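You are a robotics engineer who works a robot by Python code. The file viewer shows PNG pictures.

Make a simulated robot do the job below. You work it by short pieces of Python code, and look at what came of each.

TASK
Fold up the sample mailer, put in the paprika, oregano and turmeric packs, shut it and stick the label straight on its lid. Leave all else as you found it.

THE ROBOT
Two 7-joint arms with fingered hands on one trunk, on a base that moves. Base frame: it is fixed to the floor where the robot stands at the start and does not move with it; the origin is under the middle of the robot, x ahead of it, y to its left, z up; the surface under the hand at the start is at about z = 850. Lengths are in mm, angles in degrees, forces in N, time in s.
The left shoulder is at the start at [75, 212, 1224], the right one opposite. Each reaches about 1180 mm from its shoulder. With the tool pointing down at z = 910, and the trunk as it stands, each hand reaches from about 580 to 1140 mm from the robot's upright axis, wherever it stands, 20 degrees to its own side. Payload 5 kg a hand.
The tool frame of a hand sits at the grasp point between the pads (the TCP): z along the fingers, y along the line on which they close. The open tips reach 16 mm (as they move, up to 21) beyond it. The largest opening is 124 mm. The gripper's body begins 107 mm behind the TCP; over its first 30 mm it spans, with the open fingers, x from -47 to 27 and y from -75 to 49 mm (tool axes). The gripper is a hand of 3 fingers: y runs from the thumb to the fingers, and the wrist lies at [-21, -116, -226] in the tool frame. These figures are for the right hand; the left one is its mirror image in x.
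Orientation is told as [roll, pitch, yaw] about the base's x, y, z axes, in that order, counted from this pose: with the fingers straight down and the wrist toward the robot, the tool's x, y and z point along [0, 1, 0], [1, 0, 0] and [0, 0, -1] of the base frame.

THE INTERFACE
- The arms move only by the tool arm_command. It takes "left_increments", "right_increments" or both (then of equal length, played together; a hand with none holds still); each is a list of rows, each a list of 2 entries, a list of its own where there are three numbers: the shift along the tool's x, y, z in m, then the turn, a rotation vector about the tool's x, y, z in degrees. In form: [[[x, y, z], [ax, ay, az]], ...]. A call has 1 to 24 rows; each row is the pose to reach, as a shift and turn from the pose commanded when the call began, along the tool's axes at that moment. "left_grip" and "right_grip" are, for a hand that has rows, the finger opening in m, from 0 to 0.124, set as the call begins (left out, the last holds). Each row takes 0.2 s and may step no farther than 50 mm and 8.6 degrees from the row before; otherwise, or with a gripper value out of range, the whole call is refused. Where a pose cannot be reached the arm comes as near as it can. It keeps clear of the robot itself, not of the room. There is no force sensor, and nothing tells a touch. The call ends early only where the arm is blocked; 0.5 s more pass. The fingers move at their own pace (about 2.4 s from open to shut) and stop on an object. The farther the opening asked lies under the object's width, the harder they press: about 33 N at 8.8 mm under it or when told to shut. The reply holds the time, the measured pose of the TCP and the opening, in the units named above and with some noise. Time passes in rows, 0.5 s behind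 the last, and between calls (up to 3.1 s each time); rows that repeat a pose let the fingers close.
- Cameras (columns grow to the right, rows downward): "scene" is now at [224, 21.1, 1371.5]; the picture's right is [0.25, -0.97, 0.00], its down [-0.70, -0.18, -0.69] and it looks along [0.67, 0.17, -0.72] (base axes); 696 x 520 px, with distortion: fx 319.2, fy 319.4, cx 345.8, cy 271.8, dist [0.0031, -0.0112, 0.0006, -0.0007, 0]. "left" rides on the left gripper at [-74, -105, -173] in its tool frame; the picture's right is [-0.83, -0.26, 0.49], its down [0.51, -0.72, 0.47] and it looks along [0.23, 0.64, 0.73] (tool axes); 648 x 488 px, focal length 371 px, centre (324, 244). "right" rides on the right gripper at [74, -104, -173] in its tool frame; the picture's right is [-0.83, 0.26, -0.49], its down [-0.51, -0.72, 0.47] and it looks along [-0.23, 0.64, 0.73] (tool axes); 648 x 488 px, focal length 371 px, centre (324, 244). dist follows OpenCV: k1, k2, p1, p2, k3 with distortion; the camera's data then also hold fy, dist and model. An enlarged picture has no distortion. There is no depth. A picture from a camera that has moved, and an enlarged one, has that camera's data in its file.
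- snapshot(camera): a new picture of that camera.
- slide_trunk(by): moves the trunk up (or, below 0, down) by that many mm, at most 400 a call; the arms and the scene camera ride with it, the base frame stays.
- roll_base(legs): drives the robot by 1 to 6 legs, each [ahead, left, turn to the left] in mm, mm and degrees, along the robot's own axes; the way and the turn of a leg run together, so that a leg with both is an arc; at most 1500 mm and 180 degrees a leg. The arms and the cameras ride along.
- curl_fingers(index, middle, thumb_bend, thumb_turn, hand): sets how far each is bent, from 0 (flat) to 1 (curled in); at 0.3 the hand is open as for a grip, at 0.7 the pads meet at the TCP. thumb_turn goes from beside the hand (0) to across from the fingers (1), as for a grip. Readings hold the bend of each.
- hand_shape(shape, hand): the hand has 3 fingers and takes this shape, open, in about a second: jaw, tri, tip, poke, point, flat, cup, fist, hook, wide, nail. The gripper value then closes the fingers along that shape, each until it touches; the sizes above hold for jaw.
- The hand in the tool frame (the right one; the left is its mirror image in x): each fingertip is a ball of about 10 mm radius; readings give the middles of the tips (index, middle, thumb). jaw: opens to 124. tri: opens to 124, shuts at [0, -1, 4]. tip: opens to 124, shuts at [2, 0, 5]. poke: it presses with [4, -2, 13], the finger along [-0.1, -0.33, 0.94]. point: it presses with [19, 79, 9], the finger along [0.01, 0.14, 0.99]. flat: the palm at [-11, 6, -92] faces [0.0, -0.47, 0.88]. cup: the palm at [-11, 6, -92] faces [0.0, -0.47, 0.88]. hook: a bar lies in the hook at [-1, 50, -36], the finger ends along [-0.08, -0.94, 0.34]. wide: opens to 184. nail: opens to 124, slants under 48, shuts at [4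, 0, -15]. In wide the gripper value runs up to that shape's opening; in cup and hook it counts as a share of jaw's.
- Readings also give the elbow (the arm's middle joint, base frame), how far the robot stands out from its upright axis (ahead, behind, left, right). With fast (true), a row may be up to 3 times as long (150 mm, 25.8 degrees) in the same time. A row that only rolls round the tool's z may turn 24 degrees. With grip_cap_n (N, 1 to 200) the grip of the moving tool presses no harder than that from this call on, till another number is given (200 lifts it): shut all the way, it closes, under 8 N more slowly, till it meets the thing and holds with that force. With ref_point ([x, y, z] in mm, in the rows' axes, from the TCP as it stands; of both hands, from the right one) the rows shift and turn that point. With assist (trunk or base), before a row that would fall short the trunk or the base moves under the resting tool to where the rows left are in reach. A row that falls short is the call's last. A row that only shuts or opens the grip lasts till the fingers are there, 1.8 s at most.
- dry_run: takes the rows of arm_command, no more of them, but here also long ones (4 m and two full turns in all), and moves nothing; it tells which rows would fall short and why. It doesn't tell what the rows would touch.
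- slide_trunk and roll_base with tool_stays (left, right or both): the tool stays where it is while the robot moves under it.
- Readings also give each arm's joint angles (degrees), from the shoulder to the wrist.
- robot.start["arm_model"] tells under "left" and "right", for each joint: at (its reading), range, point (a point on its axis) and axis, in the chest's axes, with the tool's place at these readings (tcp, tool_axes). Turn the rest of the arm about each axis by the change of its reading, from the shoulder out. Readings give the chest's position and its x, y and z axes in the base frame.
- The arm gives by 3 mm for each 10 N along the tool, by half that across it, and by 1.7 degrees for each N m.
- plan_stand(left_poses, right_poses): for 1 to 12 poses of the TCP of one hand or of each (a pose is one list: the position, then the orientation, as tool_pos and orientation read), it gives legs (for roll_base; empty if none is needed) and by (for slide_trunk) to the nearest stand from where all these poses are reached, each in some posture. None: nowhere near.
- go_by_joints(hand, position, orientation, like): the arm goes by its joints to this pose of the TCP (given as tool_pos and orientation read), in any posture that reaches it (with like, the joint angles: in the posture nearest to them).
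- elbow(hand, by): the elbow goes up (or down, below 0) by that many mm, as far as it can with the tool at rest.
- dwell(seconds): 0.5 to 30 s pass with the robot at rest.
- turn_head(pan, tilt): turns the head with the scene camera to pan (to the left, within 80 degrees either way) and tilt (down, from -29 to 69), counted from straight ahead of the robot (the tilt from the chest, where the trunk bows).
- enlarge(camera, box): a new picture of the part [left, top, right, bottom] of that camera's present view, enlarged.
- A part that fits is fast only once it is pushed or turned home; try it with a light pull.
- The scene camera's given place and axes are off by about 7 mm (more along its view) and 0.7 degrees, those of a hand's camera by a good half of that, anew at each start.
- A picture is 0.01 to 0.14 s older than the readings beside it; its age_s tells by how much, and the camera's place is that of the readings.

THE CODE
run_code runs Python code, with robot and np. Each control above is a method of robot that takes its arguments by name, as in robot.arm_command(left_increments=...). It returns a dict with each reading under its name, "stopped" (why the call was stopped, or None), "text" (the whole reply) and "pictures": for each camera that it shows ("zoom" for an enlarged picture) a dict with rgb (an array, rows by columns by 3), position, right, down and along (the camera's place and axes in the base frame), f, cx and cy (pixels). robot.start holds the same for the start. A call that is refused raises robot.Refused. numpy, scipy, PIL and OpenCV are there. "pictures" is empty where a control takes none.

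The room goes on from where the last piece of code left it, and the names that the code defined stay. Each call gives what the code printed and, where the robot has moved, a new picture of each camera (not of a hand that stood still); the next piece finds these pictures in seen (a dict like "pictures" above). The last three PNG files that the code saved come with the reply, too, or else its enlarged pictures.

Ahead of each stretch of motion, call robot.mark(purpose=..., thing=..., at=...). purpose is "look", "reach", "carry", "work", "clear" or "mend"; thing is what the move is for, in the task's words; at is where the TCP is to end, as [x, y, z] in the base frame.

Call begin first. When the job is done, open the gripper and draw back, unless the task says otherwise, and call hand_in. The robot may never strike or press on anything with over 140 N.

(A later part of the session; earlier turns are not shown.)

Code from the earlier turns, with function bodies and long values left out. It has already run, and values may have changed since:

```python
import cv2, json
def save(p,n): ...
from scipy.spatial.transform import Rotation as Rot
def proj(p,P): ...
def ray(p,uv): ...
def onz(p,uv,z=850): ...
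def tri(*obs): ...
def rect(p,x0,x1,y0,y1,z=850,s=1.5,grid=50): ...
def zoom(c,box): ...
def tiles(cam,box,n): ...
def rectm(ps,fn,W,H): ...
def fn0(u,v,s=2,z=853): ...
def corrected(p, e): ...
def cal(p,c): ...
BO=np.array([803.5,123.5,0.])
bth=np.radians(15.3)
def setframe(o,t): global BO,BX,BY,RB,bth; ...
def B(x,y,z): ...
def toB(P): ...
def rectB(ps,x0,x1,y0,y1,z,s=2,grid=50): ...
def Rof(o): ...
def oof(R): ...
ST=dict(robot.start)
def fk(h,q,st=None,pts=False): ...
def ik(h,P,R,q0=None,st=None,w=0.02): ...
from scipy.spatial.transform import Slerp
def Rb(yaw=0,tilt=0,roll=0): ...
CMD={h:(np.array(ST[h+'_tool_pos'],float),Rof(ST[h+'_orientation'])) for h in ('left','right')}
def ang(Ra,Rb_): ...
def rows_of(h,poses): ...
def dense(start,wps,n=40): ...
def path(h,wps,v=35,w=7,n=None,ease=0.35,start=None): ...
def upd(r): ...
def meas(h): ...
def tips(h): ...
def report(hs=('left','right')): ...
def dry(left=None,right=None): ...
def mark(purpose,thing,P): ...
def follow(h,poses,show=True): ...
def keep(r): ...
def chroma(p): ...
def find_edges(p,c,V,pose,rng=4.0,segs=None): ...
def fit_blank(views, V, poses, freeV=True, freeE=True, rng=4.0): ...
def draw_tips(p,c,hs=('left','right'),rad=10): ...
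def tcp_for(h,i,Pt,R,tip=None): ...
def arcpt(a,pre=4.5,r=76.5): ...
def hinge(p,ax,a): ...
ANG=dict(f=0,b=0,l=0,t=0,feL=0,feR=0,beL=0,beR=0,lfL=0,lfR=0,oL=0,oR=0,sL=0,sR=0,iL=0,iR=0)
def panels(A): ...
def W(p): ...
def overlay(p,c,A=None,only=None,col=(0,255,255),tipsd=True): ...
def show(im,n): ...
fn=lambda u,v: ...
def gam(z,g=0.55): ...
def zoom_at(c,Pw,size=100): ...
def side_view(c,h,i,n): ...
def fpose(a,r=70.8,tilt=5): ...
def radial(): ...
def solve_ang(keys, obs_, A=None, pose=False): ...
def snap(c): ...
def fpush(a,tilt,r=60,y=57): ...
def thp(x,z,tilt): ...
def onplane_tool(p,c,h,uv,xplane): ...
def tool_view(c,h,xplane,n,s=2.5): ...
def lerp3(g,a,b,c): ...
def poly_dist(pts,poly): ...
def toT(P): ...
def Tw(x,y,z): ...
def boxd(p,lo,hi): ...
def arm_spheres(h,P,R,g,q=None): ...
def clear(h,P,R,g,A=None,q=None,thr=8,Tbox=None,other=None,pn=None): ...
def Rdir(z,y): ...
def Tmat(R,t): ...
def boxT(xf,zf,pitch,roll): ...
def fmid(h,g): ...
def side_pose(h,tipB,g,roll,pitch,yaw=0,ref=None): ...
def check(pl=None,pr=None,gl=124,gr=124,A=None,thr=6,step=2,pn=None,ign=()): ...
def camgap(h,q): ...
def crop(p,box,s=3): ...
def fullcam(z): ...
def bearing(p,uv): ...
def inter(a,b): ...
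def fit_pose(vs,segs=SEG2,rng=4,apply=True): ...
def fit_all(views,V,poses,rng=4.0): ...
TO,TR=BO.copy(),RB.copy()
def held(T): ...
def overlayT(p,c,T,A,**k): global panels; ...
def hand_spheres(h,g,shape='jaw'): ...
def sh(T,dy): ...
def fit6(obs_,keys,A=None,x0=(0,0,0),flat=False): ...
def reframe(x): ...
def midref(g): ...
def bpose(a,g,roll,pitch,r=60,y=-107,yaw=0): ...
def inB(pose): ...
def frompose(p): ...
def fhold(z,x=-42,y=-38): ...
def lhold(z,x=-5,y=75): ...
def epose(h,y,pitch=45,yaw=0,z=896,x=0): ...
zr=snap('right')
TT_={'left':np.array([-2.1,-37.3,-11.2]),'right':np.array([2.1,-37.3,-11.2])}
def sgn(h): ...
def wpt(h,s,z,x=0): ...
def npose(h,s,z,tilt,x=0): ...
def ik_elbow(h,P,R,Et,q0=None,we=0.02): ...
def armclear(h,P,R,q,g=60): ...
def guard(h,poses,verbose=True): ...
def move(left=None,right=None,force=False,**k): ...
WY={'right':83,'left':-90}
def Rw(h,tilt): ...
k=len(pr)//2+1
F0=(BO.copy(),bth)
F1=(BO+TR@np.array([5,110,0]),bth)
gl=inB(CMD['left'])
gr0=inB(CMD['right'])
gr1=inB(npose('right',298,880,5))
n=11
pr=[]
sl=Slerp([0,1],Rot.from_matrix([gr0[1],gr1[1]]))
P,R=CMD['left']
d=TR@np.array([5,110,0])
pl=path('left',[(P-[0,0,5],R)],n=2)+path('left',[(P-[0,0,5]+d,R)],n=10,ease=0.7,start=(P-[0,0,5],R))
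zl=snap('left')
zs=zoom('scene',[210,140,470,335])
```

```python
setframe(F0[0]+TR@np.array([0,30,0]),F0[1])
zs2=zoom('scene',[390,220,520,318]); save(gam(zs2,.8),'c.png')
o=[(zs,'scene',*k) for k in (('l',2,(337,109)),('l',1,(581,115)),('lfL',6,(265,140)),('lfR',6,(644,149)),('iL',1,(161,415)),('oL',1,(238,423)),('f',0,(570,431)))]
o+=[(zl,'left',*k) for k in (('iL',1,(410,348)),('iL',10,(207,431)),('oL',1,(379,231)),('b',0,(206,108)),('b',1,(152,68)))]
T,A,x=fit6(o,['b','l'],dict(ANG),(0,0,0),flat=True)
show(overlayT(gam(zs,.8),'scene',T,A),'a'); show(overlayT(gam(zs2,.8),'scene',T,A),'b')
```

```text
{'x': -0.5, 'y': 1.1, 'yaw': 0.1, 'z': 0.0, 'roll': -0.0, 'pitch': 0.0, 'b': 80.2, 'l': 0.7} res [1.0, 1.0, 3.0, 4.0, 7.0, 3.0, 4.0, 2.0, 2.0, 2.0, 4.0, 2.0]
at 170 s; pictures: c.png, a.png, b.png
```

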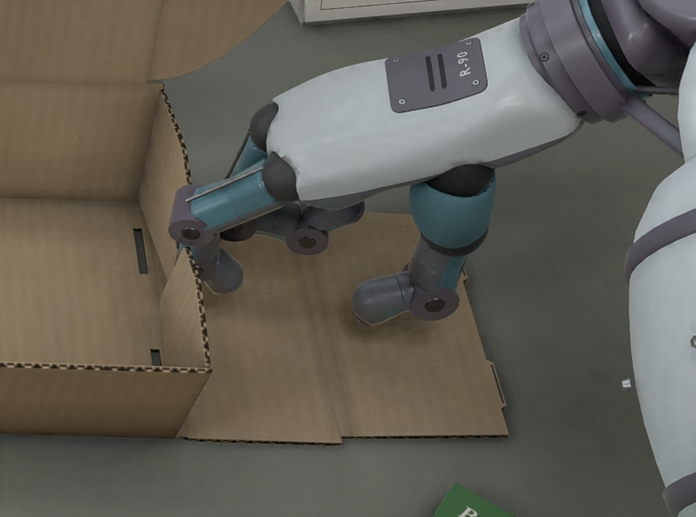

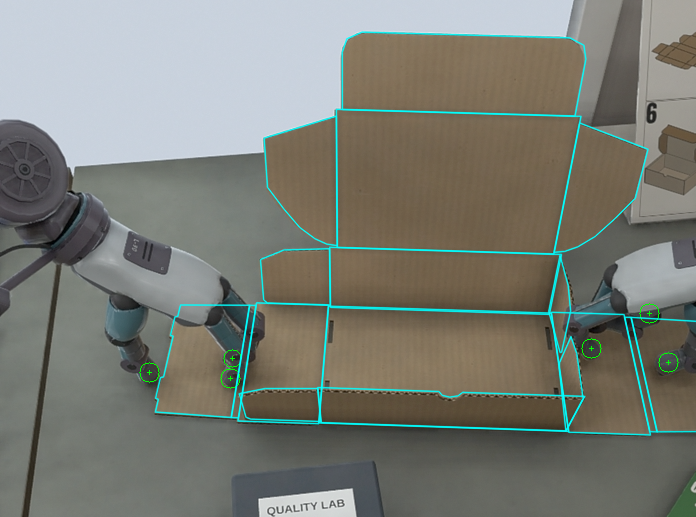

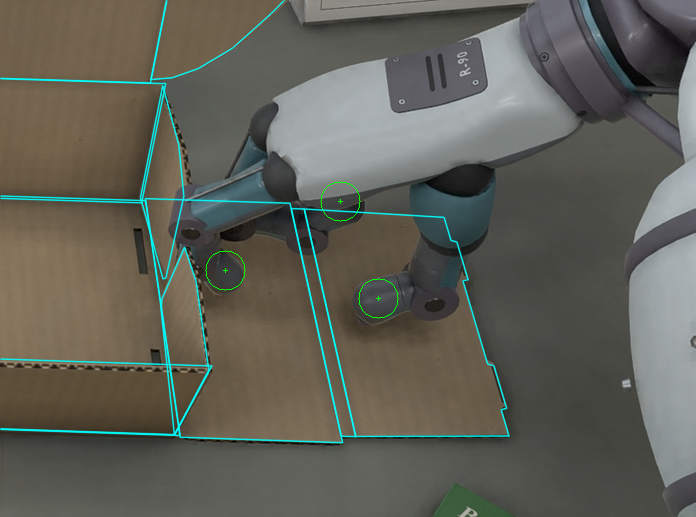

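```python
reframe(x); ANG.update(b=82,l=0,f=78)
def Rw(h,tilt,skew=None):
    m=sgn(h); sk=WS[h] if skew is None else skew
    return RB@Rot.from_euler('x',m*(tilt-5),degrees=True).as_matrix()@RB.T@Rb(-m*(90-sk),5)
WS={'right':18,'left':0}
print(oof(Rw('right',20,0)).round(1),oof(Rb(90,20)).round(1),oof(Rw('left',20,0)).round(1),oof(Rb(-90,20)).round(1))
```

```text
[ 0.  10.  96.1] [ -0.  -20.   96.1] [  0.   10.  -83.9] [  0.  -20.  -83.9]
at 170 s; pictures: none, as the robot has not moved
```

```python
def Rw(h,tilt,skew=None):
    m=sgn(h); sk=WS[h] if skew is None else skew
    return RB@Rot.from_euler('x',-m*(tilt-5),degrees=True).as_matrix()@RB.T@Rb(-m*(90-sk),5)
RHL=Rb(-90,-1.5)
P,R=CMD['right']
pr=path('right',[(P-BY*30,R),npose('right',295,874,5)],v=16)
P,R=CMD['left']
pl=[CMD['left']]*3+path('left',[(P+[0,0,35]-BY*15,R),lhold(893,x=-5,y=90),lhold(880,x=-5,y=72)],v=35)
pl+=path('left',[lhold(861.5,x=-5,y=70)],v=8,start=pl[-1])
mark('reach','sample mailer right wing',pr[-1][0])
r=move(pl,pr); print(toT(ST['right_elbow']).round(0), armclear('right',*meas('right'),ST['right_joint angles']))
zl=snap('left'); zs=zoom('scene',[400,220,540,325]); show(overlay(gam(zs,.8),'scene'),'a'); show(overlay(gam(zl,.75),'left'),'b')
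```

```text
left guard {} q_end [67.0, 19.0, -72.0, 77.0, 86.0, -65.0, -53.0]
right guard {'rack': 37} q_end [26.0, 27.0, 14.0, 87.0, 64.0, -95.0, -68.0]
left tcpB [ -6.   71.2 869.7] err [-1.   1.2  8.2] 1.0 grip 58.8 jaw tipsT [[-8.5, 37.6, 5.3], [16.4, 39.9, 5.3], [-0.4, -40.3, 2.4]]
   tipsB [[-14.6, 33.7, 864.1], [10.3, 31.4, 864.1], [-6.4, 111.5, 867.7]] q [67.4, 19.3, -71.3, 77.4, 87.0, -65.1, -53.5] elbowB [-324.  461. 1123.]
right tcpB [  12.1 -257.8  864.2] err [-1.7  1.6 -1.9] 0.6 grip 53.7 nail tipsT [[1.4, 37.2, -9.9], [-12.9, -4.1, -57.2], [2.1, -38.9, -11.2]]
   tipsB [[21.8, -223.0, 877.6], [21.9, -270.9, 920.7], [-2.0, -295.1, 871.7]] q [26.2, 27.4, 13.9, 86.4, 64.0, -95.4, -67.9] elbowB [-434. -345.  970.]
[-527. -234.  970.] {'forearm/rack': 41.0}
at 174 s; pictures: scene, right, left, a.png, b.png
```

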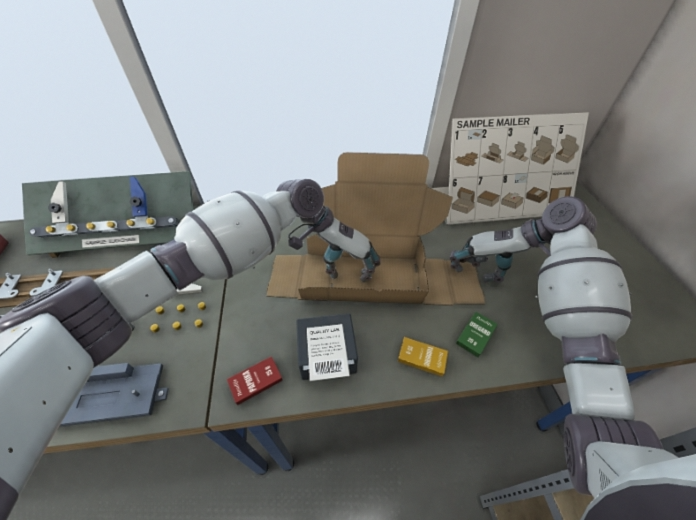

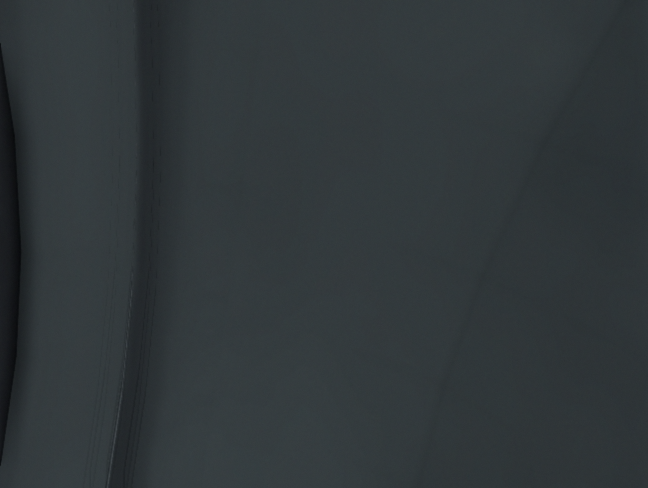

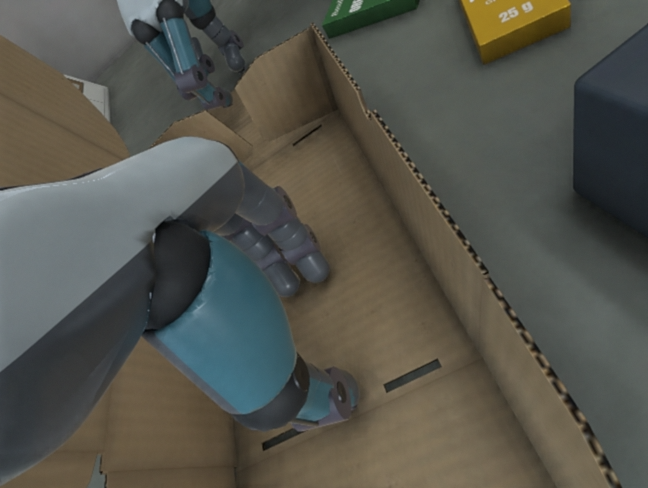

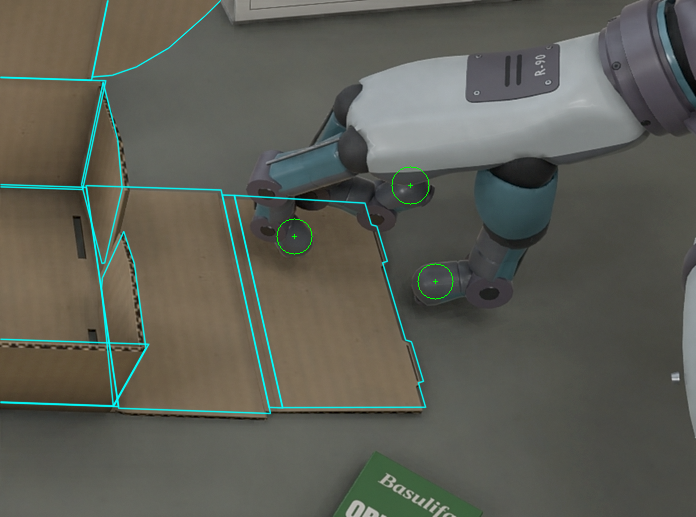

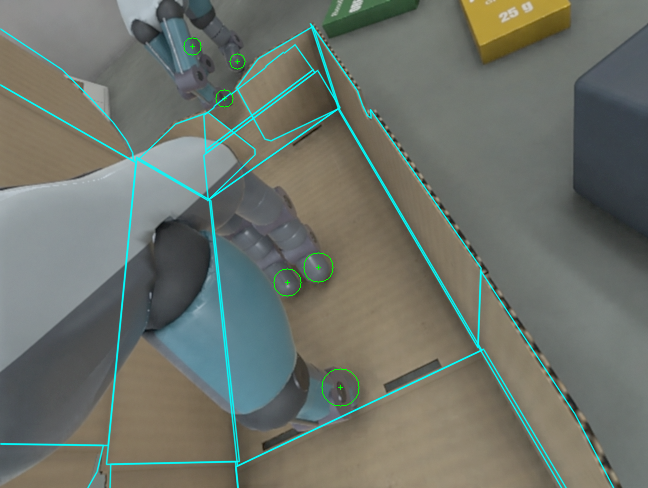

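```python
report()
ps=snap('scene'); pl_=snap('left')
a=overlay(ps,'scene'); b=overlay(pl_,'left')
show(cv2.resize(a,None,fx=1.6,fy=1.6),'a'); show(cv2.resize(b,None,fx=1.6,fy=1.6),'b')
print(TT_)
```

```text
left tcpB [ -6.   71.2 869.7] err [-1.   1.2  8.2] 1.0 grip 58.8 jaw tipsT [[-8.5, 37.6, 5.3], [16.4, 39.9, 5.3], [-0.4, -40.3, 2.4]]
   tipsB [[-14.6, 33.7, 864.1], [10.3, 31.4, 864.1], [-6.4, 111.5, 867.7]] q [67.4, 19.3, -71.3, 77.4, 87.0, -65.1, -53.5] elbowB [-324.  461. 1123.]
right tcpB [  12.1 -257.8  864.2] err [-1.7  1.6 -1.9] 0.6 grip 53.7 nail tipsT [[1.4, 37.2, -9.9], [-12.9, -4.1, -57.2], [2.1, -38.9, -11.2]]
   tipsB [[21.8, -223.0, 877.6], [21.9, -270.9, 920.7], [-2.0, -295.1, 871.7]] q [26.2, 27.4, 13.9, 86.4, 64.0, -95.4, -67.9] elbowB [-434. -345.  970.]
{'left': array([ -2.1, -37.3, -11.2]), 'right': array([  2.1, -37.3, -11.2])}
at 174 s; pictures: a.png, b.png
```

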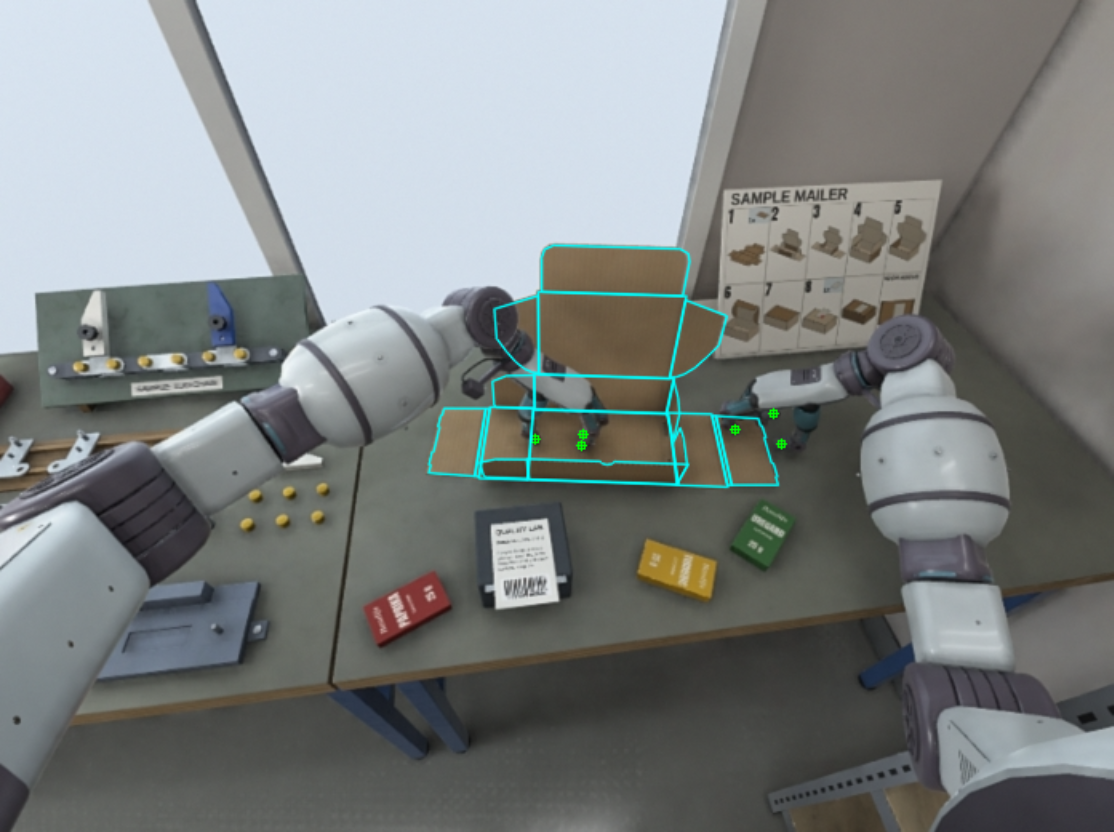

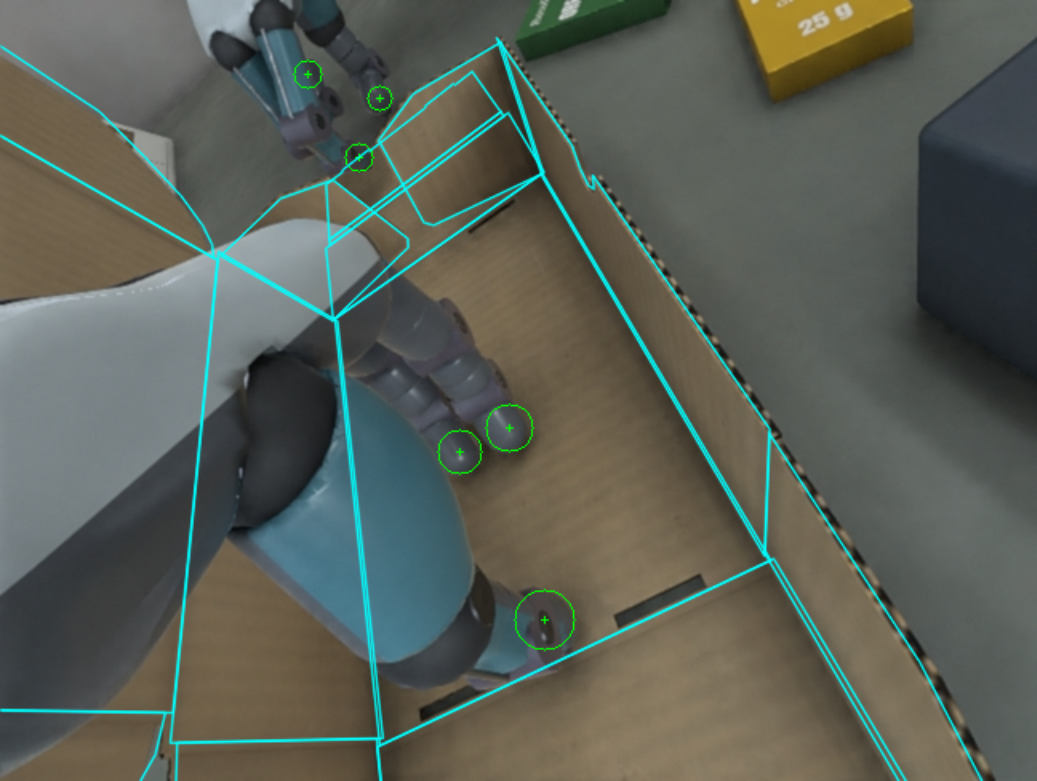

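```python
z=zoom_at('scene',tips('right')[2],90)
a=overlay(z,'scene'); show(a,'a')
z2=zoom_at('left',tips('right')[2],140)
b=overlay(z2,'left'); show(b,'b')
print(a.shape)
```

```text
(517, 696, 3)
at 174 s; pictures: a.png, b.png
```

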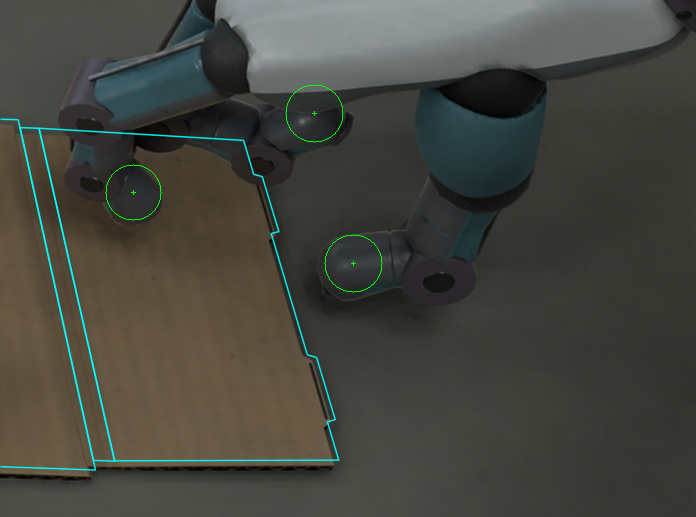

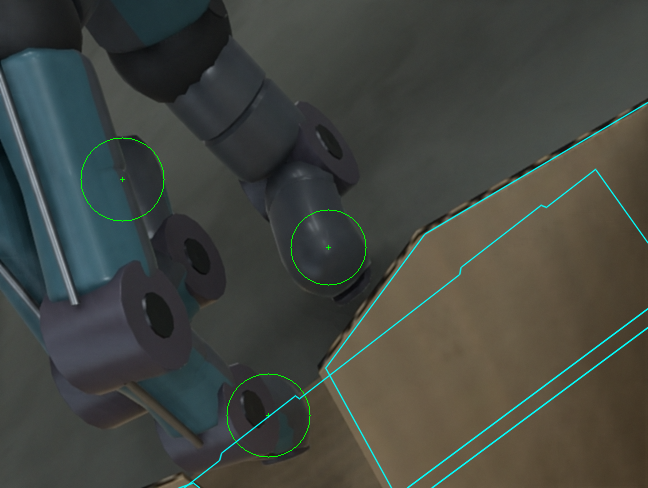

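```python
def wedge(phi,o=0):
    o_=np.radians(o); p=np.radians(phi)
    hs=np.array([120.3+78.2*np.cos(o_),851+78.2*np.sin(o_)])
    h2=hs+7*np.array([np.cos(o_+p/2),np.sin(o_+p/2)]); u=np.array([np.cos(o_+p),np.sin(o_+p)])
    return h2,u
ERR={'right':np.array([1.3,1.0]),'left':np.array([0.,0.])}   # add to (s,z) to cancel free error
def scoop(h,phi,tilt,pre=5.5,x=0):
    h2,u=wedge(phi); c=h2+(74.6-pre)*u; d=np.radians(tilt-5)
    t=c+np.array([4.5*np.cos(d)+10*np.sin(d),10*np.cos(d)-4.5*np.sin(d)])+ERR[h]
    return npose(h,t[0],t[1],tilt,x)
def pushp(h,phi,r,tilt,x=0):
    h2,u=wedge(phi); t=h2+r*u+11*np.array([u[1],-u[0]])+ERR[h]
    return npose(h,t[0],t[1],tilt,x)
def thumbB(h,p): return toB(p[0]+p[1]@TT_[h]).round(1)
h='right'
w1=[npose(h,291,862,5),scoop(h,0,5)]+[scoop(h,f,t) for f,t in ((8,5.5),(16,6.5),(25,8),(35,10))]
w2=[scoop(h,f,t) for f,t in ((45,12),(55,14.5),(65,17),(75,20),(85,23),(95,26),(105,29),(115,32))]
w3=[pushp(h,125,66,33),pushp(h,135,60,33),pushp(h,143,57,33),pushp(h,150,55,33)]
for w in w1+w2+w3: print(thumbB(h,w), toB(w[0]+w[1]@np.array([1.4,37.2,-9.9])).round(0))
p1=path(h,w1,v=12,w=4); p2=path(h,w2,v=16,w=5,start=w1[-1]); p3=path(h,w3,v=14,w=5,start=w2[-1])
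print(len(p1),len(p2),len(p3))
print(guard(h,p1+p2+p3))
def Aw(phi,o=0,side='R',**k):
    A=dict(ANG); A.update({'o'+side:o,'s'+side:phi/2,'i'+side:phi/2}); A.update(k); return A
check(pr=p1,gl=60,gr=54,A=lambda t:Aw(0+35*max(0,(t-0.4)/0.6)))
check(pr=p2,gl=60,gr=54,A=lambda t:Aw(35+80*t))
check(pr=p3,gl=60,gr=54,A=lambda t:Aw(115+35*t))
```

```text
[  -0. -291.  862.] [  24. -221.  867.]
[   0.  -280.4  862. ] [  24. -210.  867.]
[  -0.  -279.8  872.1] [  24. -209.  878.]
[  -0.  -277.9  881.9] [  24. -208.  889.]
[   0.  -274.3  892.5] [  24. -204.  901.]
[   0.  -268.4  903.3] [  24. -199.  915.]
[  -0.  -260.8  912.9] [  24. -191.  927.]
[  -0.  -251.7  921. ] [  24. -183.  938.]
[   0.  -241.4  927.2] [  24. -174.  947.]
[   0.  -230.2  931.5] [  24. -163.  955.]
[   0.  -218.4  933.7] [  24. -153.  960.]
[  -0.  -206.3  933.7] [  24. -142.  964.]
[   0.  -194.4  931.6] [  24. -132.  965.]
[   0.  -182.9  927.4] [  24. -122.  964.]
[  -0.  -174.2  918.6] [  24. -114.  956.]
[   0.  -167.8  908.7] [  24. -108.  946.]
[  -0.  -163.1  901.7] [  24. -103.  939.]
[  -0.  -159.5  895.8] [  24. -100.  933.]
7 8 4
right guard {'oregano': 49, 'rack': 42} q_end [28.0, 15.0, 20.0, 86.0, 78.0, -95.0, -65.0]
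{}
n 7 {'R:index_tip/table': (-3.0, 0), 'R:middle_tip/table': (-3.0, 0), 'R:thumb_tip/table': (-9.0, 0), 'R:index_tip/sR': (-4.0, 2), 'R:index_tip/iR': (-6.0, 0), 'R:middle_tip/iR': (-6.0, 0), 'R:thumb_tip/iR': (-11.0, 2), 'R:index_tip/oR': (-0.0, 2), 'R:middle_tip/sR': (0.0, 2)}
   right [27.0, 26.0, 15.0, 89.0, 67.0, -97.0, -65.0] elbow [-427. -333.  968.]
n 8 {'R:thumb_tip/iR': (-11.0, 4)}
   right [28.0, 18.0, 21.0, 87.0, 79.0, -97.0, -62.0] elbow [-423. -270.  945.]
n 4 {'R:middle_tip/beR': (4.0, 0), 'R:thumb_tip/iR': (-10.0, 0)}
   right [27.0, 16.0, 20.0, 86.0, 78.0, -94.0, -65.0] elbow [-432. -256.  938.]
at 174 s; pictures: none, as the robot has not moved
```

```python
mark('work','right side wall of the mailer',w1[-1][0])
p1=[npose(h,293,867,5),npose(h,290,862,5),npose(h,285.5,862,5),scoop(h,0,5),scoop(h,2,5)]+path(h,w1[2:],v=9,w=4,start=scoop(h,2,5),ease=0.2)
r=move(right=p1)
z=zoom_at('scene',B(0,-230,880),170)
a=overlay(z,'scene',Aw(35)); show(a,'a')
```

```text
right guard {'rack': 41} q_end [27.0, 26.0, 15.0, 89.0, 67.0, -97.0, -65.0]
right tcpB [  11.5 -232.9  901.6] err [-2.3 -0.7  3.1] 0.6 grip 53.8 nail tipsT [[1.4, 37.2, -9.9], [-12.9, -4.1, -57.2], [1.8, -36.8, -12.8]]
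   tipsB [[21.1, -199.2, 917.6], [21.0, -250.2, 957.0], [-1.6, -269.1, 908.1]] q [27.3, 26.0, 15.3, 88.9, 66.8, -97.7, -64.8] elbowB [-426. -333.  967.]
at 177 s; pictures: scene, right, a.png
```

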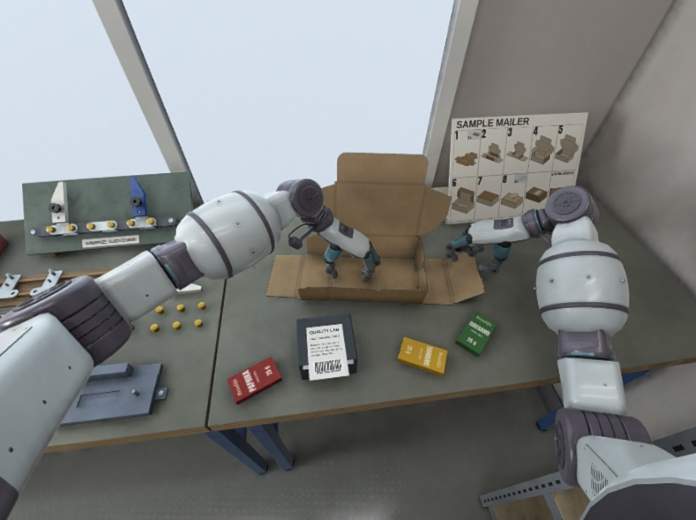

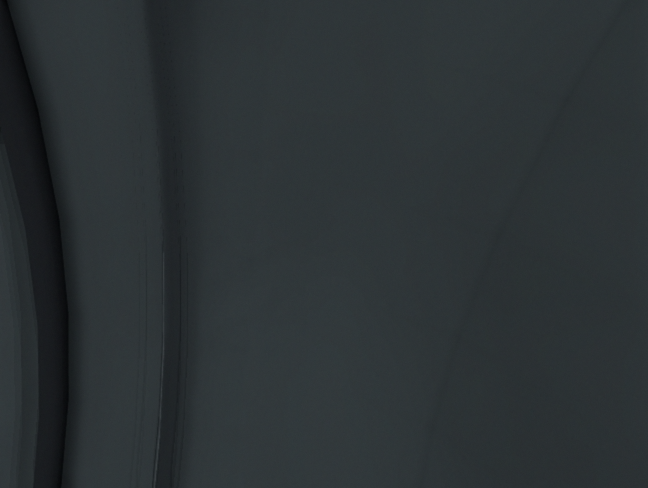

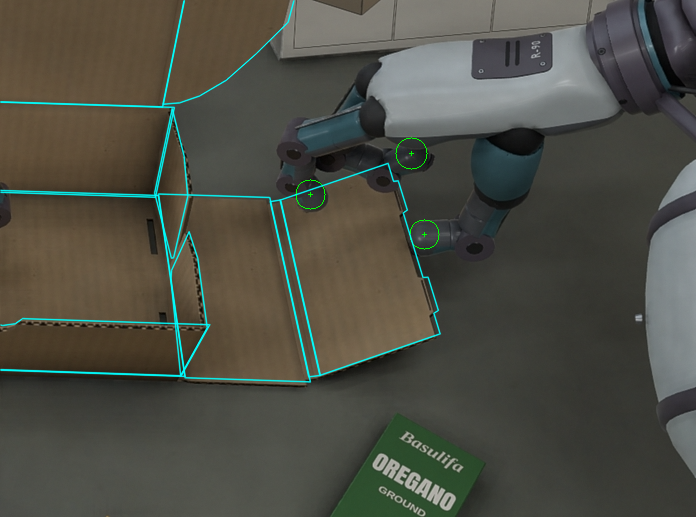

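```python
mark('work','right side wall of the mailer',w2[-1][0])
p2=path(h,w2,v=12,w=4)
r=move(right=p2)
z=zoom_at('scene',B(0,-190,890),170)
a=overlay(z,'scene',Aw(115)); show(a,'a')
pl_=snap('left'); show(cv2.resize(overlay(pl_,'left',Aw(115)),None,fx=1.5,fy=1.5),'b')
```

```text
right guard {'rack': 53} q_end [28.0, 17.0, 21.0, 87.0, 78.0, -97.0, -62.0]
right tcpB [  11.9 -147.8  936.8] err [-1.9 -0.2  0.3] 0.4 grip 53.9 nail tipsT [[1.4, 37.2, -9.9], [-12.9, -4.1, -57.2], [2.3, -37.9, -11.6]]
   tipsB [[21.7, -122.7, 964.4], [21.6, -184.8, 981.4], [-2.0, -183.8, 927.6]] q [28.3, 17.2, 21.1, 87.5, 78.7, -97.2, -62.1] elbowB [-427. -267.  947.]
at 180 s; pictures: scene, right, a.png, b.png
```

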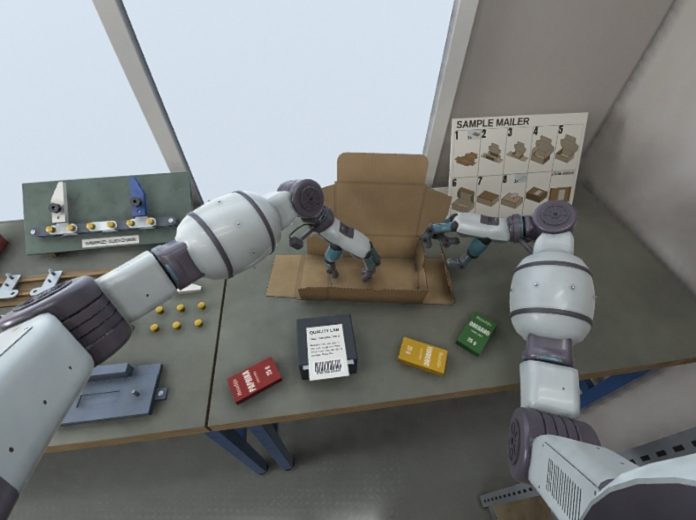

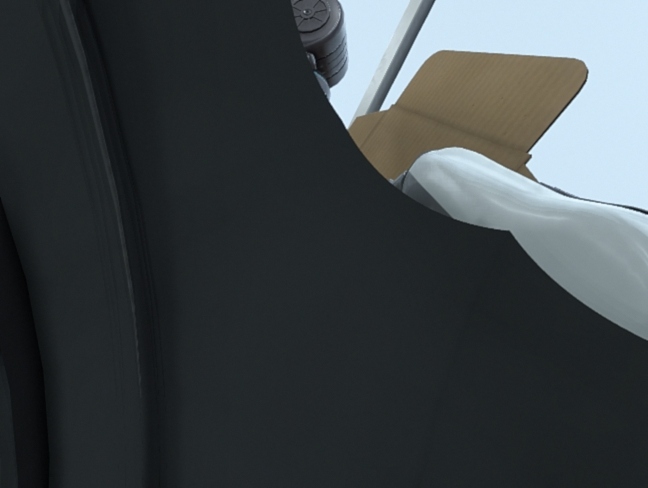

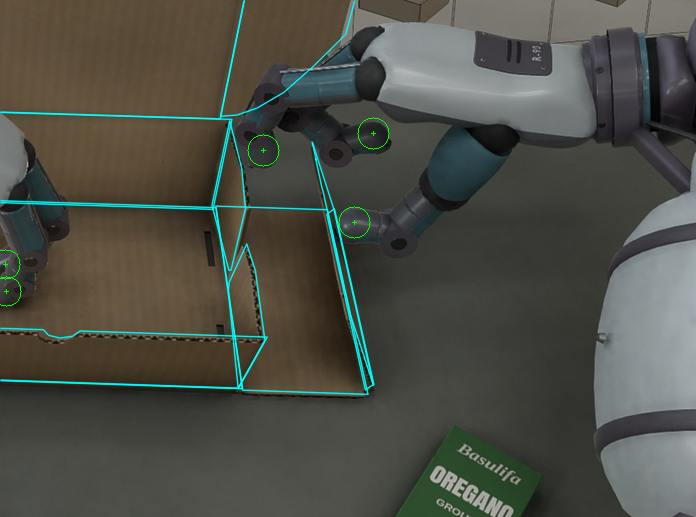

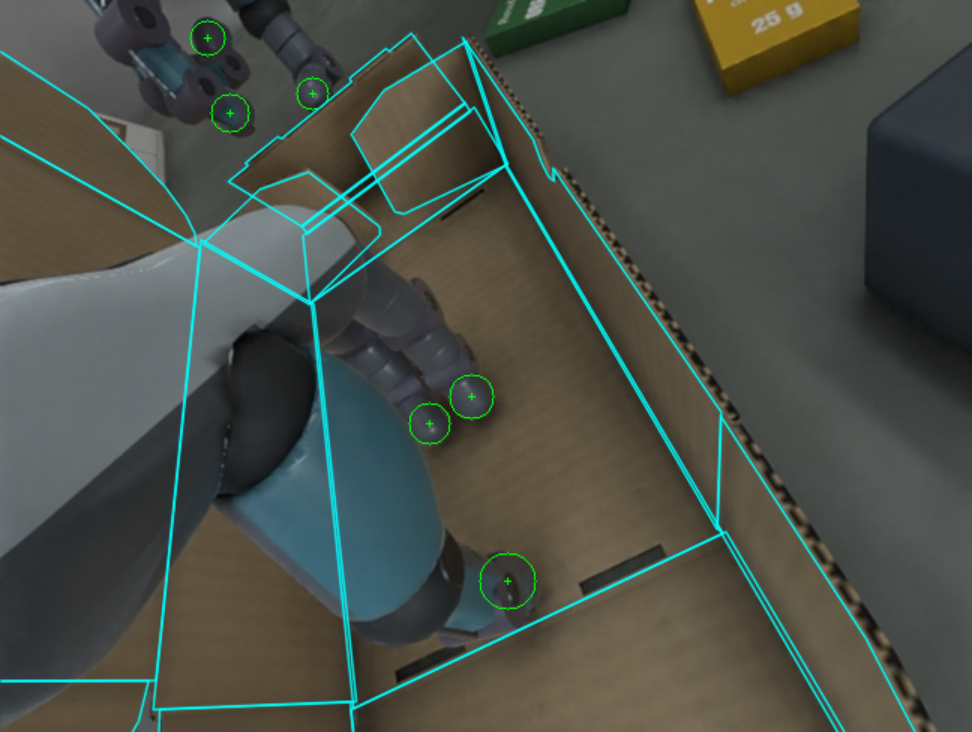

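```python
w3=[pushp(h,124,68,33),pushp(h,134,62,34),pushp(h,144,58,35),pushp(h,155,56,36)]
p3=path(h,w3,v=10,w=4)
mark('work','right side wall of the mailer',w3[-1][0])
r=move(right=p3)
z=zoom_at('scene',B(0,-190,890),170)
a=overlay(z,'scene',Aw(155)); show(a,'a')
```

```text
right guard {'oregano': 40} q_end [28.0, 14.0, 21.0, 84.0, 79.0, -95.0, -66.0]
right tcpB [  11.6 -120.7  903.6] err [-2.2 -0.1 -0.4] 0.4 grip 53.7 nail tipsT [[1.4, 37.2, -9.9], [-12.9, -4.1, -57.2], [2.4, -36.6, -10.7]]
   tipsB [[21.3, -97.7, 932.9], [21.3, -160.8, 945.5], [-2.0, -154.4, 891.9]] q [27.4, 14.5, 20.9, 84.2, 80.0, -94.9, -65.8] elbowB [-430. -249.  937.]
at 182 s; pictures: scene, right, a.png
```

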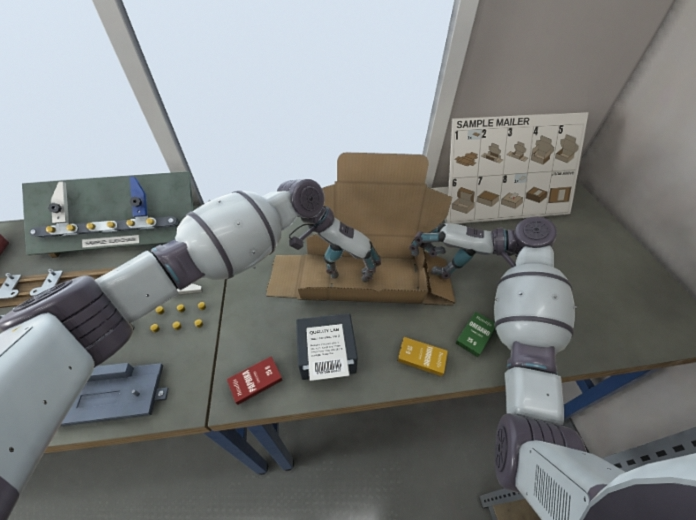

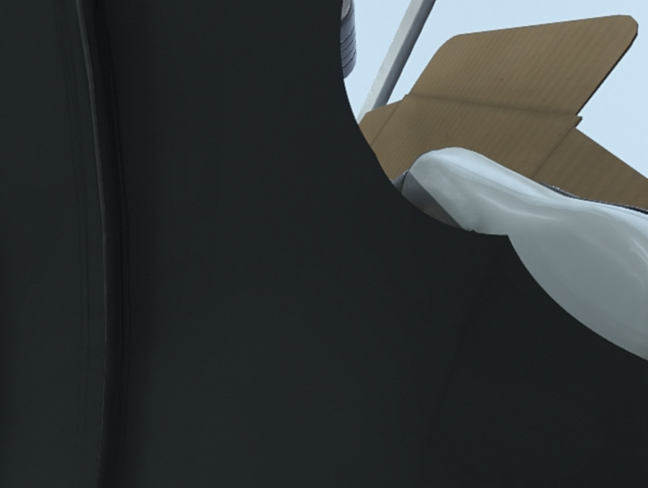

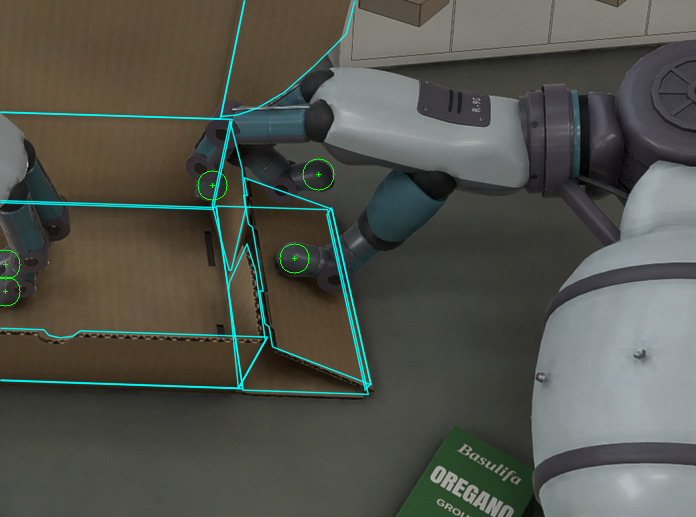

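```python
def pinchp(h,o,phi,r,tilt,skew=None,x=0,off=0):
    h2,u=wedge(phi,o); t=h2+r*u+off*np.array([u[1],-u[0]])+ERR[h]; R=Rw(h,tilt,skew)
    return (wpt(h,t[0],t[1],x)-R@np.array([0,0,4.]),R)
h='right'
for sk in (18,10,4):
    w4=[pushp(h,140,58,34),pushp(h,120,62,31),pushp(h,100,65,27),pushp(h,82,68,23),pinchp(h,0,72,88,18,sk,x=8)]
    w5=[pinchp(h,0,72,45,18,sk,x=4)]
    w6=[pinchp(h,88*t,72-24*t,45,18-33*t,sk,x=4) for t in np.linspace(0.1,1,10)]
    p4=path(h,w4,v=22,w=6); p5=path(h,w5,start=w4[-1],v=15); p6=path(h,w6,start=w5[-1],v=14,w=4)
    print('skew',sk)
    guard(h,p4); guard(h,p4+p5); guard(h,p4+p5+p6)
    q=np.array(ST['right_joint angles'],float); qs=[]
    for P_,R_ in p4+p5+p6:
        q,e,er=ik(h,P_,R_,q); qs.append(q)
    print(np.array(qs).min(0).round(0),np.array(qs).max(0).round(0))
check(pr=p6,gl=60,gr=2,A=lambda t:Aw(72-24*t,88*t),thr=20)
print([j['range'] for j in robot.start['arm_model']['right']['joints']] if 'joints' in robot.start['arm_model']['right'] else robot.start['arm_model']['right'])
```

```text
skew 18
right guard {'oregano': 53, 'rack': 50} q_end [28.0, 26.0, 20.0, 89.0, 74.0, -100.0, -62.0]
right guard {'oregano': 53, 'rack': 50} q_end [26.0, 24.0, 19.0, 88.0, 72.0, -98.0, -65.0]
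right guard {'oregano': 53, 'rack': 50} q_end [37.0, 23.0, -8.0, 105.0, 44.0, -105.0, -43.0]
[  26.   16.   -8.   86.   44. -105.  -65.] [ 37.  26.  21. 105.  79. -95. -43.]
skew 10
right guard {'oregano': 53, 'rack': 45} q_end [30.0, 27.0, 18.0, 86.0, 76.0, -104.0, -69.0]
right guard {'oregano': 53, 'rack': 45} q_end [28.0, 25.0, 17.0, 85.0, 75.0, -101.0, -72.0]
right guard {'oregano': 53, 'rack': 45} q_end [39.0, 24.0, -9.0, 102.0, 48.0, -108.0, -48.0]
[  28.   16.   -9.   85.   48. -108.  -72.] [ 39.  27.  21. 102.  79. -95. -48.]
skew 4
right guard {'oregano': 52, 'rack': 43} q_end [32.0, 28.0, 16.0, 83.0, 78.0, -106.0, -73.0]
right guard {'oregano': 52, 'rack': 45} q_end [30.0, 26.0, 15.0, 82.0, 76.0, -104.0, -76.0]
right guard {'oregano': 52, 'rack': 45} q_end [40.0, 24.0, -10.0, 99.0, 51.0, -110.0, -52.0]
[  28.   16.  -10.   82.   51. -110.  -76.] [ 40.  28.  21.  99.  79. -95. -52.]
n 14 {'R:middle_tip/iR': (-5.0, 13), 'R:thumb/iR': (9.0, 0), 'R:thumb_tip/iR': (-6.0, 10), 'R:index/iR': (-2.0, 13), 'R:index_tip/iR': (-3.0, 13), 'R:middle/iR': (3.0, 13)}
   right [40.0, 24.0, -10.0, 99.0, 51.0, -110.0, -52.0] elbow [-341. -288. 1002.]
{'at': [57.77, 5.32, -15.88, 123.11, 3.29, -114.35, 17.83], 'range': [[-66.0, 170.0], [-23.0, 147.0], [-147.0, 147.0], [2.0, 144.0], [-164.0, 164.0], [-115.0, 115.0], [-172.0, 172.0]], 'point': [[20.0, -128.0, 0.0], [20.0, -211.7, 0.0], [140.9, -225.0, -76.2], [442.1, -246.3, -225.3], [476.2, -204.3, -89.9], [472.5, -120.6, 198.5], [522.4, -120.6, 175.5]], 'axis': [[0.0, -1.0, 0.0], [-0.5333, 0.0, -0.8459], [0.8423, -0.0927, -0.531], [0.0705, -0.9577, 0.2791], [-0.0124, 0.2789, 0.9602], [0.1277, -0.952, 0.2782], [0.9086, -0.0002, -0.4177]], 'slides': [False, False, False, False, False, False, False], 'tcp': [681.4, -99.3, 54.8], 'tool_axes':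 [[0.0002, 1.0, 0.0], [0.8804, -0.0002, 0.4743], [0.4743, -0.0001, -0.8804]]}
at 182 s; pictures: none, as the robot has not moved
```

```python
w4=[pushp(h,140,58,34),pushp(h,120,62,31),pushp(h,100,65,27),pushp(h,82,68,23),pinchp(h,0,72,88,18,18,x=6)]
p4=path(h,w4,v=20,w=6)
mark('reach','right side wall of the mailer',w4[-1][0])
r=move(right=p4)
r=upd(robot.hand_shape(shape='jaw',hand='right')); report(('right',))
z=zoom_at('scene',B(0,-190,890),170)
a=overlay(z,'scene',Aw(72)); show(a,'a')
pl_=snap('left'); show(cv2.resize(overlay(pl_,'left',Aw(72)),None,fx=1.5,fy=1.5),'b')
```

```text
right guard {'oregano': 51, 'rack': 50} q_end [28.0, 26.0, 20.0, 90.0, 74.0, -100.0, -62.0]
right tcpB [   3.  -231.8  943.4] err [-2.9  2.1 -0.2] 0.4 grip 54.1 nail tipsT [[1.4, 37.2, -9.9], [-12.9, -4.1, -57.2], [2.2, -38.1, -11.4]]
   tipsB [[13.0, -201.0, 964.2], [12.5, -257.2, 995.6], [-11.3, -269.0, 942.9]] q [27.0, 27.5, 17.9, 90.0, 76.4, -98.0, -61.1] elbowB [-432. -346.  972.]
right tcpB [   3.4 -231.6  943.3] err [-2.5  2.3 -0.3] 0.6 grip 112.1 jaw tipsT [[7.9, 67.8, 3.3], [-15.0, 62.9, 5.0], [0.9, -73.0, 2.9]]
   tipsB [[16.9, -167.1, 961.5], [37.2, -177.8, 956.7], [-19.8, -296.2, 918.3]] q [27.1, 27.4, 17.8, 89.9, 76.4, -98.0, -61.1] elbowB [-430. -346.  974.]
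at 185 s; pictures: scene, right, a.png, b.png
```

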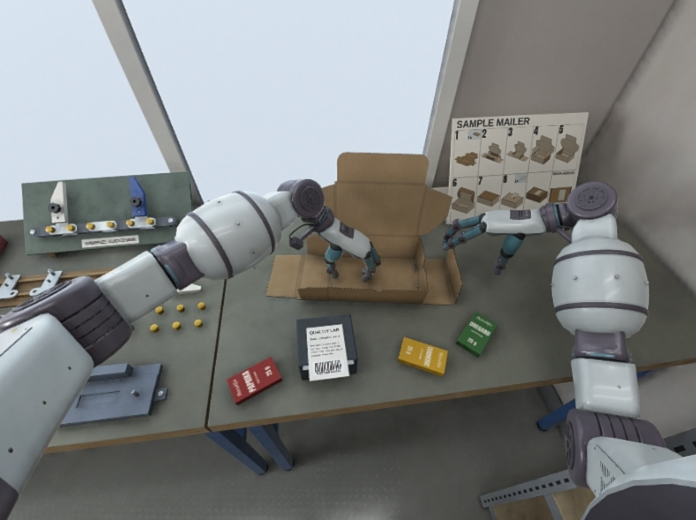

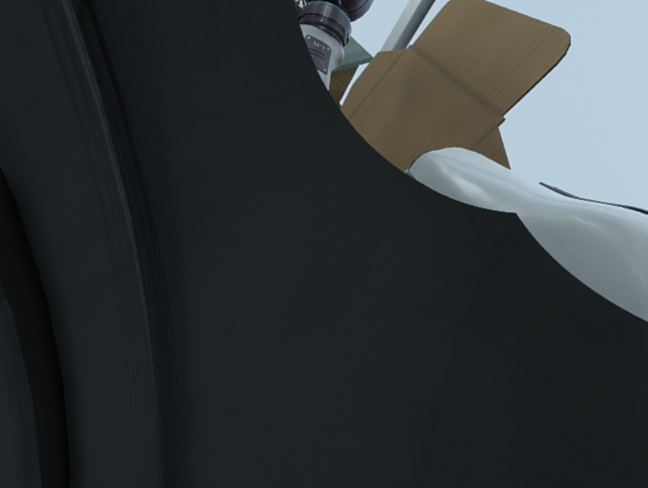

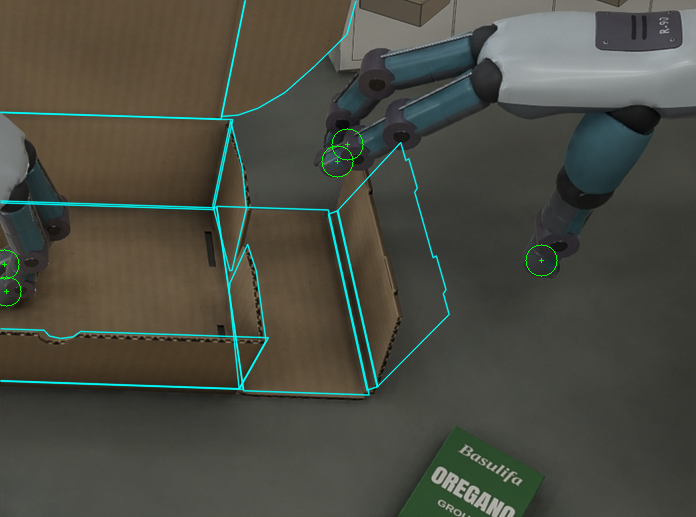

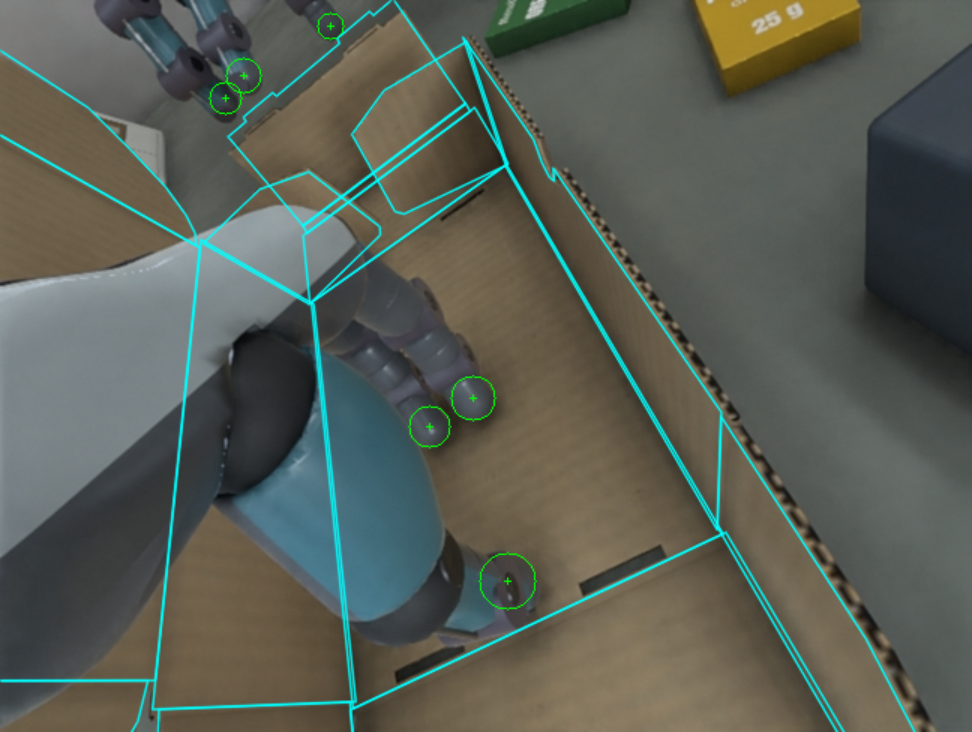

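```python
zc=cal(z,'scene')
for f in (94,96,98,100,102):
    print(f,proj(zc,W(panels(Aw(f))['iR'][[1,10]])).round(0).tolist())
for sk,te in ((18,-22),(24,-22),(24,-28),(30,-28)):
    w5=[pinchp(h,0,98,45,0,sk,x=2)]
    w6=[pinchp(h,76*t,98-28*t,45,te*t,sk,x=2) for t in np.linspace(0.1,1,10)]
    p5=path(h,w5,v=15); p6=path(h,w6,start=w5[-1],v=14,w=4)
    print('skew',sk,te)
    guard(h,p5); guard(h,p5+p6)
    check(pr=p6,gl=60,gr=2,A=lambda t:Aw(98-28*t,76*t),thr=20,ign=('_tip/iR',))
```

```text
94 [[400.0, 308.0], [357.0, 136.0]]
96 [[396.0, 308.0], [353.0, 136.0]]
98 [[391.0, 308.0], [349.0, 136.0]]
100 [[386.0, 308.0], [344.0, 137.0]]
102 [[381.0, 309.0], [340.0, 137.0]]
skew 18 -22
right guard {'rack': 35} q_end [27.0, 28.0, 7.0, 97.0, 60.0, -95.0, -57.0]
right guard {'rack': 35} q_end [38.0, 26.0, -13.0, 105.0, 41.0, -106.0, -41.0]
n 11 {'R:thumb/iR': (15.0, 0), 'R:middle/iR': (-3.0, 10), 'R:index/iR': (-2.0, 10)}
   right [38.0, 26.0, -13.0, 105.0, 40.0, -106.0, -41.0] elbow [-357. -304.  994.]
skew 24 -22
right guard {'rack': 36} q_end [25.0, 27.0, 8.0, 99.0, 57.0, -93.0, -52.0]
right guard {'rack': 36} q_end [36.0, 25.0, -12.0, 107.0, 37.0, -105.0, -37.0]
n 11 {'R:thumb/iR': (14.0, 0), 'R:middle/iR': (-6.0, 10), 'R:index/iR': (-3.0, 10)}
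   right [36.0, 25.0, -12.0, 107.0, 36.0, -105.0, -38.0] elbow [-367. -300.  986.]
skew 24 -28
right guard {'rack': 36} q_end [25.0, 27.0, 8.0, 99.0, 57.0, -93.0, -52.0]
right guard {'rack': 36} q_end [38.0, 26.0, -16.0, 107.0, 32.0, -107.0, -37.0]
n 11 {'R:thumb/iR': (13.0, 0), 'R:middle/iR': (-3.0, 10), 'R:index/iR': (1.0, 10)}
   right [38.0, 25.0, -16.0, 107.0, 32.0, -107.0, -37.0] elbow [-357. -298.  992.]
skew 30 -28
right guard {'rack': 37} q_end [24.0, 26.0, 9.0, 102.0, 54.0, -91.0, -47.0]
right guard {'rack': 37} q_end [37.0, 25.0, -16.0, 109.0, 28.0, -106.0, -33.0]
n 11 {'R:thumb/iR': (12.0, 0), 'R:middle/iR': (-6.0, 10), 'R:index/iR': (0.0, 10)}
   right [36.0, 24.0, -15.0, 109.0, 27.0, -106.0, -34.0] elbow [-367. -292.  983.]
at 185 s; pictures: none, as the robot has not moved
```

```python
def swivel(h,P,R,q,dys=(60,30,0,-30,-60,-90,-120,-150)):
    E=fk(h,q,pts=True)[2][3][0]
    for dy in dys:
        qq,e=ik_elbow(h,P,R,E+RB@np.array([0,dy,-0.4*dy]),q); EE=fk(h,qq,pts=True)[2][3][0]
        print(dy,qq.round(0).tolist(),toB(EE).round(0),round(e,1),armclear(h,P,R,qq))
P_,R_=pinchp(h,76,66,45,-22,18,x=2)
q,e,er=ik(h,P_,R_,[38,26,-13,105,41,-106,-41]); swivel(h,P_,R_,q)
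```

```text
60 [37.0, 18.0, -6.0, 105.0, 32.0, -112.0, -48.0] [-365. -250.  971.] 0.0 {}
30 [37.0, 22.0, -9.0, 105.0, 37.0, -109.0, -45.0] [-361. -280.  983.] 0.0 {}
0 [38.0, 26.0, -13.0, 105.0, 41.0, -106.0, -41.0] [-356. -309.  997.] 0.0 {}
-30 [39.0, 30.0, -17.0, 105.0, 45.0, -103.0, -38.0] [-351. -335. 1013.] 0.0 {'forearm/rack': 65.0}
-60 [41.0, 34.0, -21.0, 105.0, 48.0, -101.0, -35.0] [-346. -358. 1031.] 0.0 {'forearm/rack': 48.0, 'upper/rack': 64.0}
-90 [42.0, 37.0, -25.0, 105.0, 51.0, -98.0, -32.0] [-341. -378. 1049.] 0.0 {'forearm/rack': 36.0, 'upper/rack': 48.0}
-120 [44.0, 40.0, -29.0, 105.0, 54.0, -95.0, -30.0] [-335. -396. 1068.] 0.0 {'forearm/rack': 29.0, 'upper/rack': 35.0}
-150 [47.0, 43.0, -33.0, 105.0, 56.0, -92.0, -28.0] [-330. -411. 1086.] 0.0 {'forearm/rack': 26.0, 'upper/rack': 25.0}
at 185 s; pictures: none, as the robot has not moved
```

```python
w5=[pinchp(h,0,94,45,7,18,x=1)]
p5=path(h,w5,n=8)
mark('reach','right side wall of the mailer',w5[-1][0])
r=move(right=p5+[p5[-1]]*4,rg=0)
z=zoom_at('scene',B(0,-190,890),170)
a=overlay(z,'scene',Aw(94)); show(a,'a')
```

```text
right guard {'rack': 35} q_end [26.0, 27.0, 11.0, 95.0, 66.0, -95.0, -59.0]
right tcpB [-8.000e-01 -2.013e+02  9.069e+02] err [-1.7  0.6  0.9] 0.3 grip 22.3 jaw tipsT [[7.9, 17.3, 4.9], [-15.9, 17.8, 5.2], [0.4, -28.2, 4.4]]
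   tipsB [[-2.9, -182.0, 904.3], [19.9, -188.8, 903.8], [-9.7, -227.3, 899.0]] q [25.5, 27.3, 10.7, 94.8, 66.4, -94.6, -58.9] elbowB [-438. -344.  966.]
at 189 s; pictures: scene, right, a.png
```

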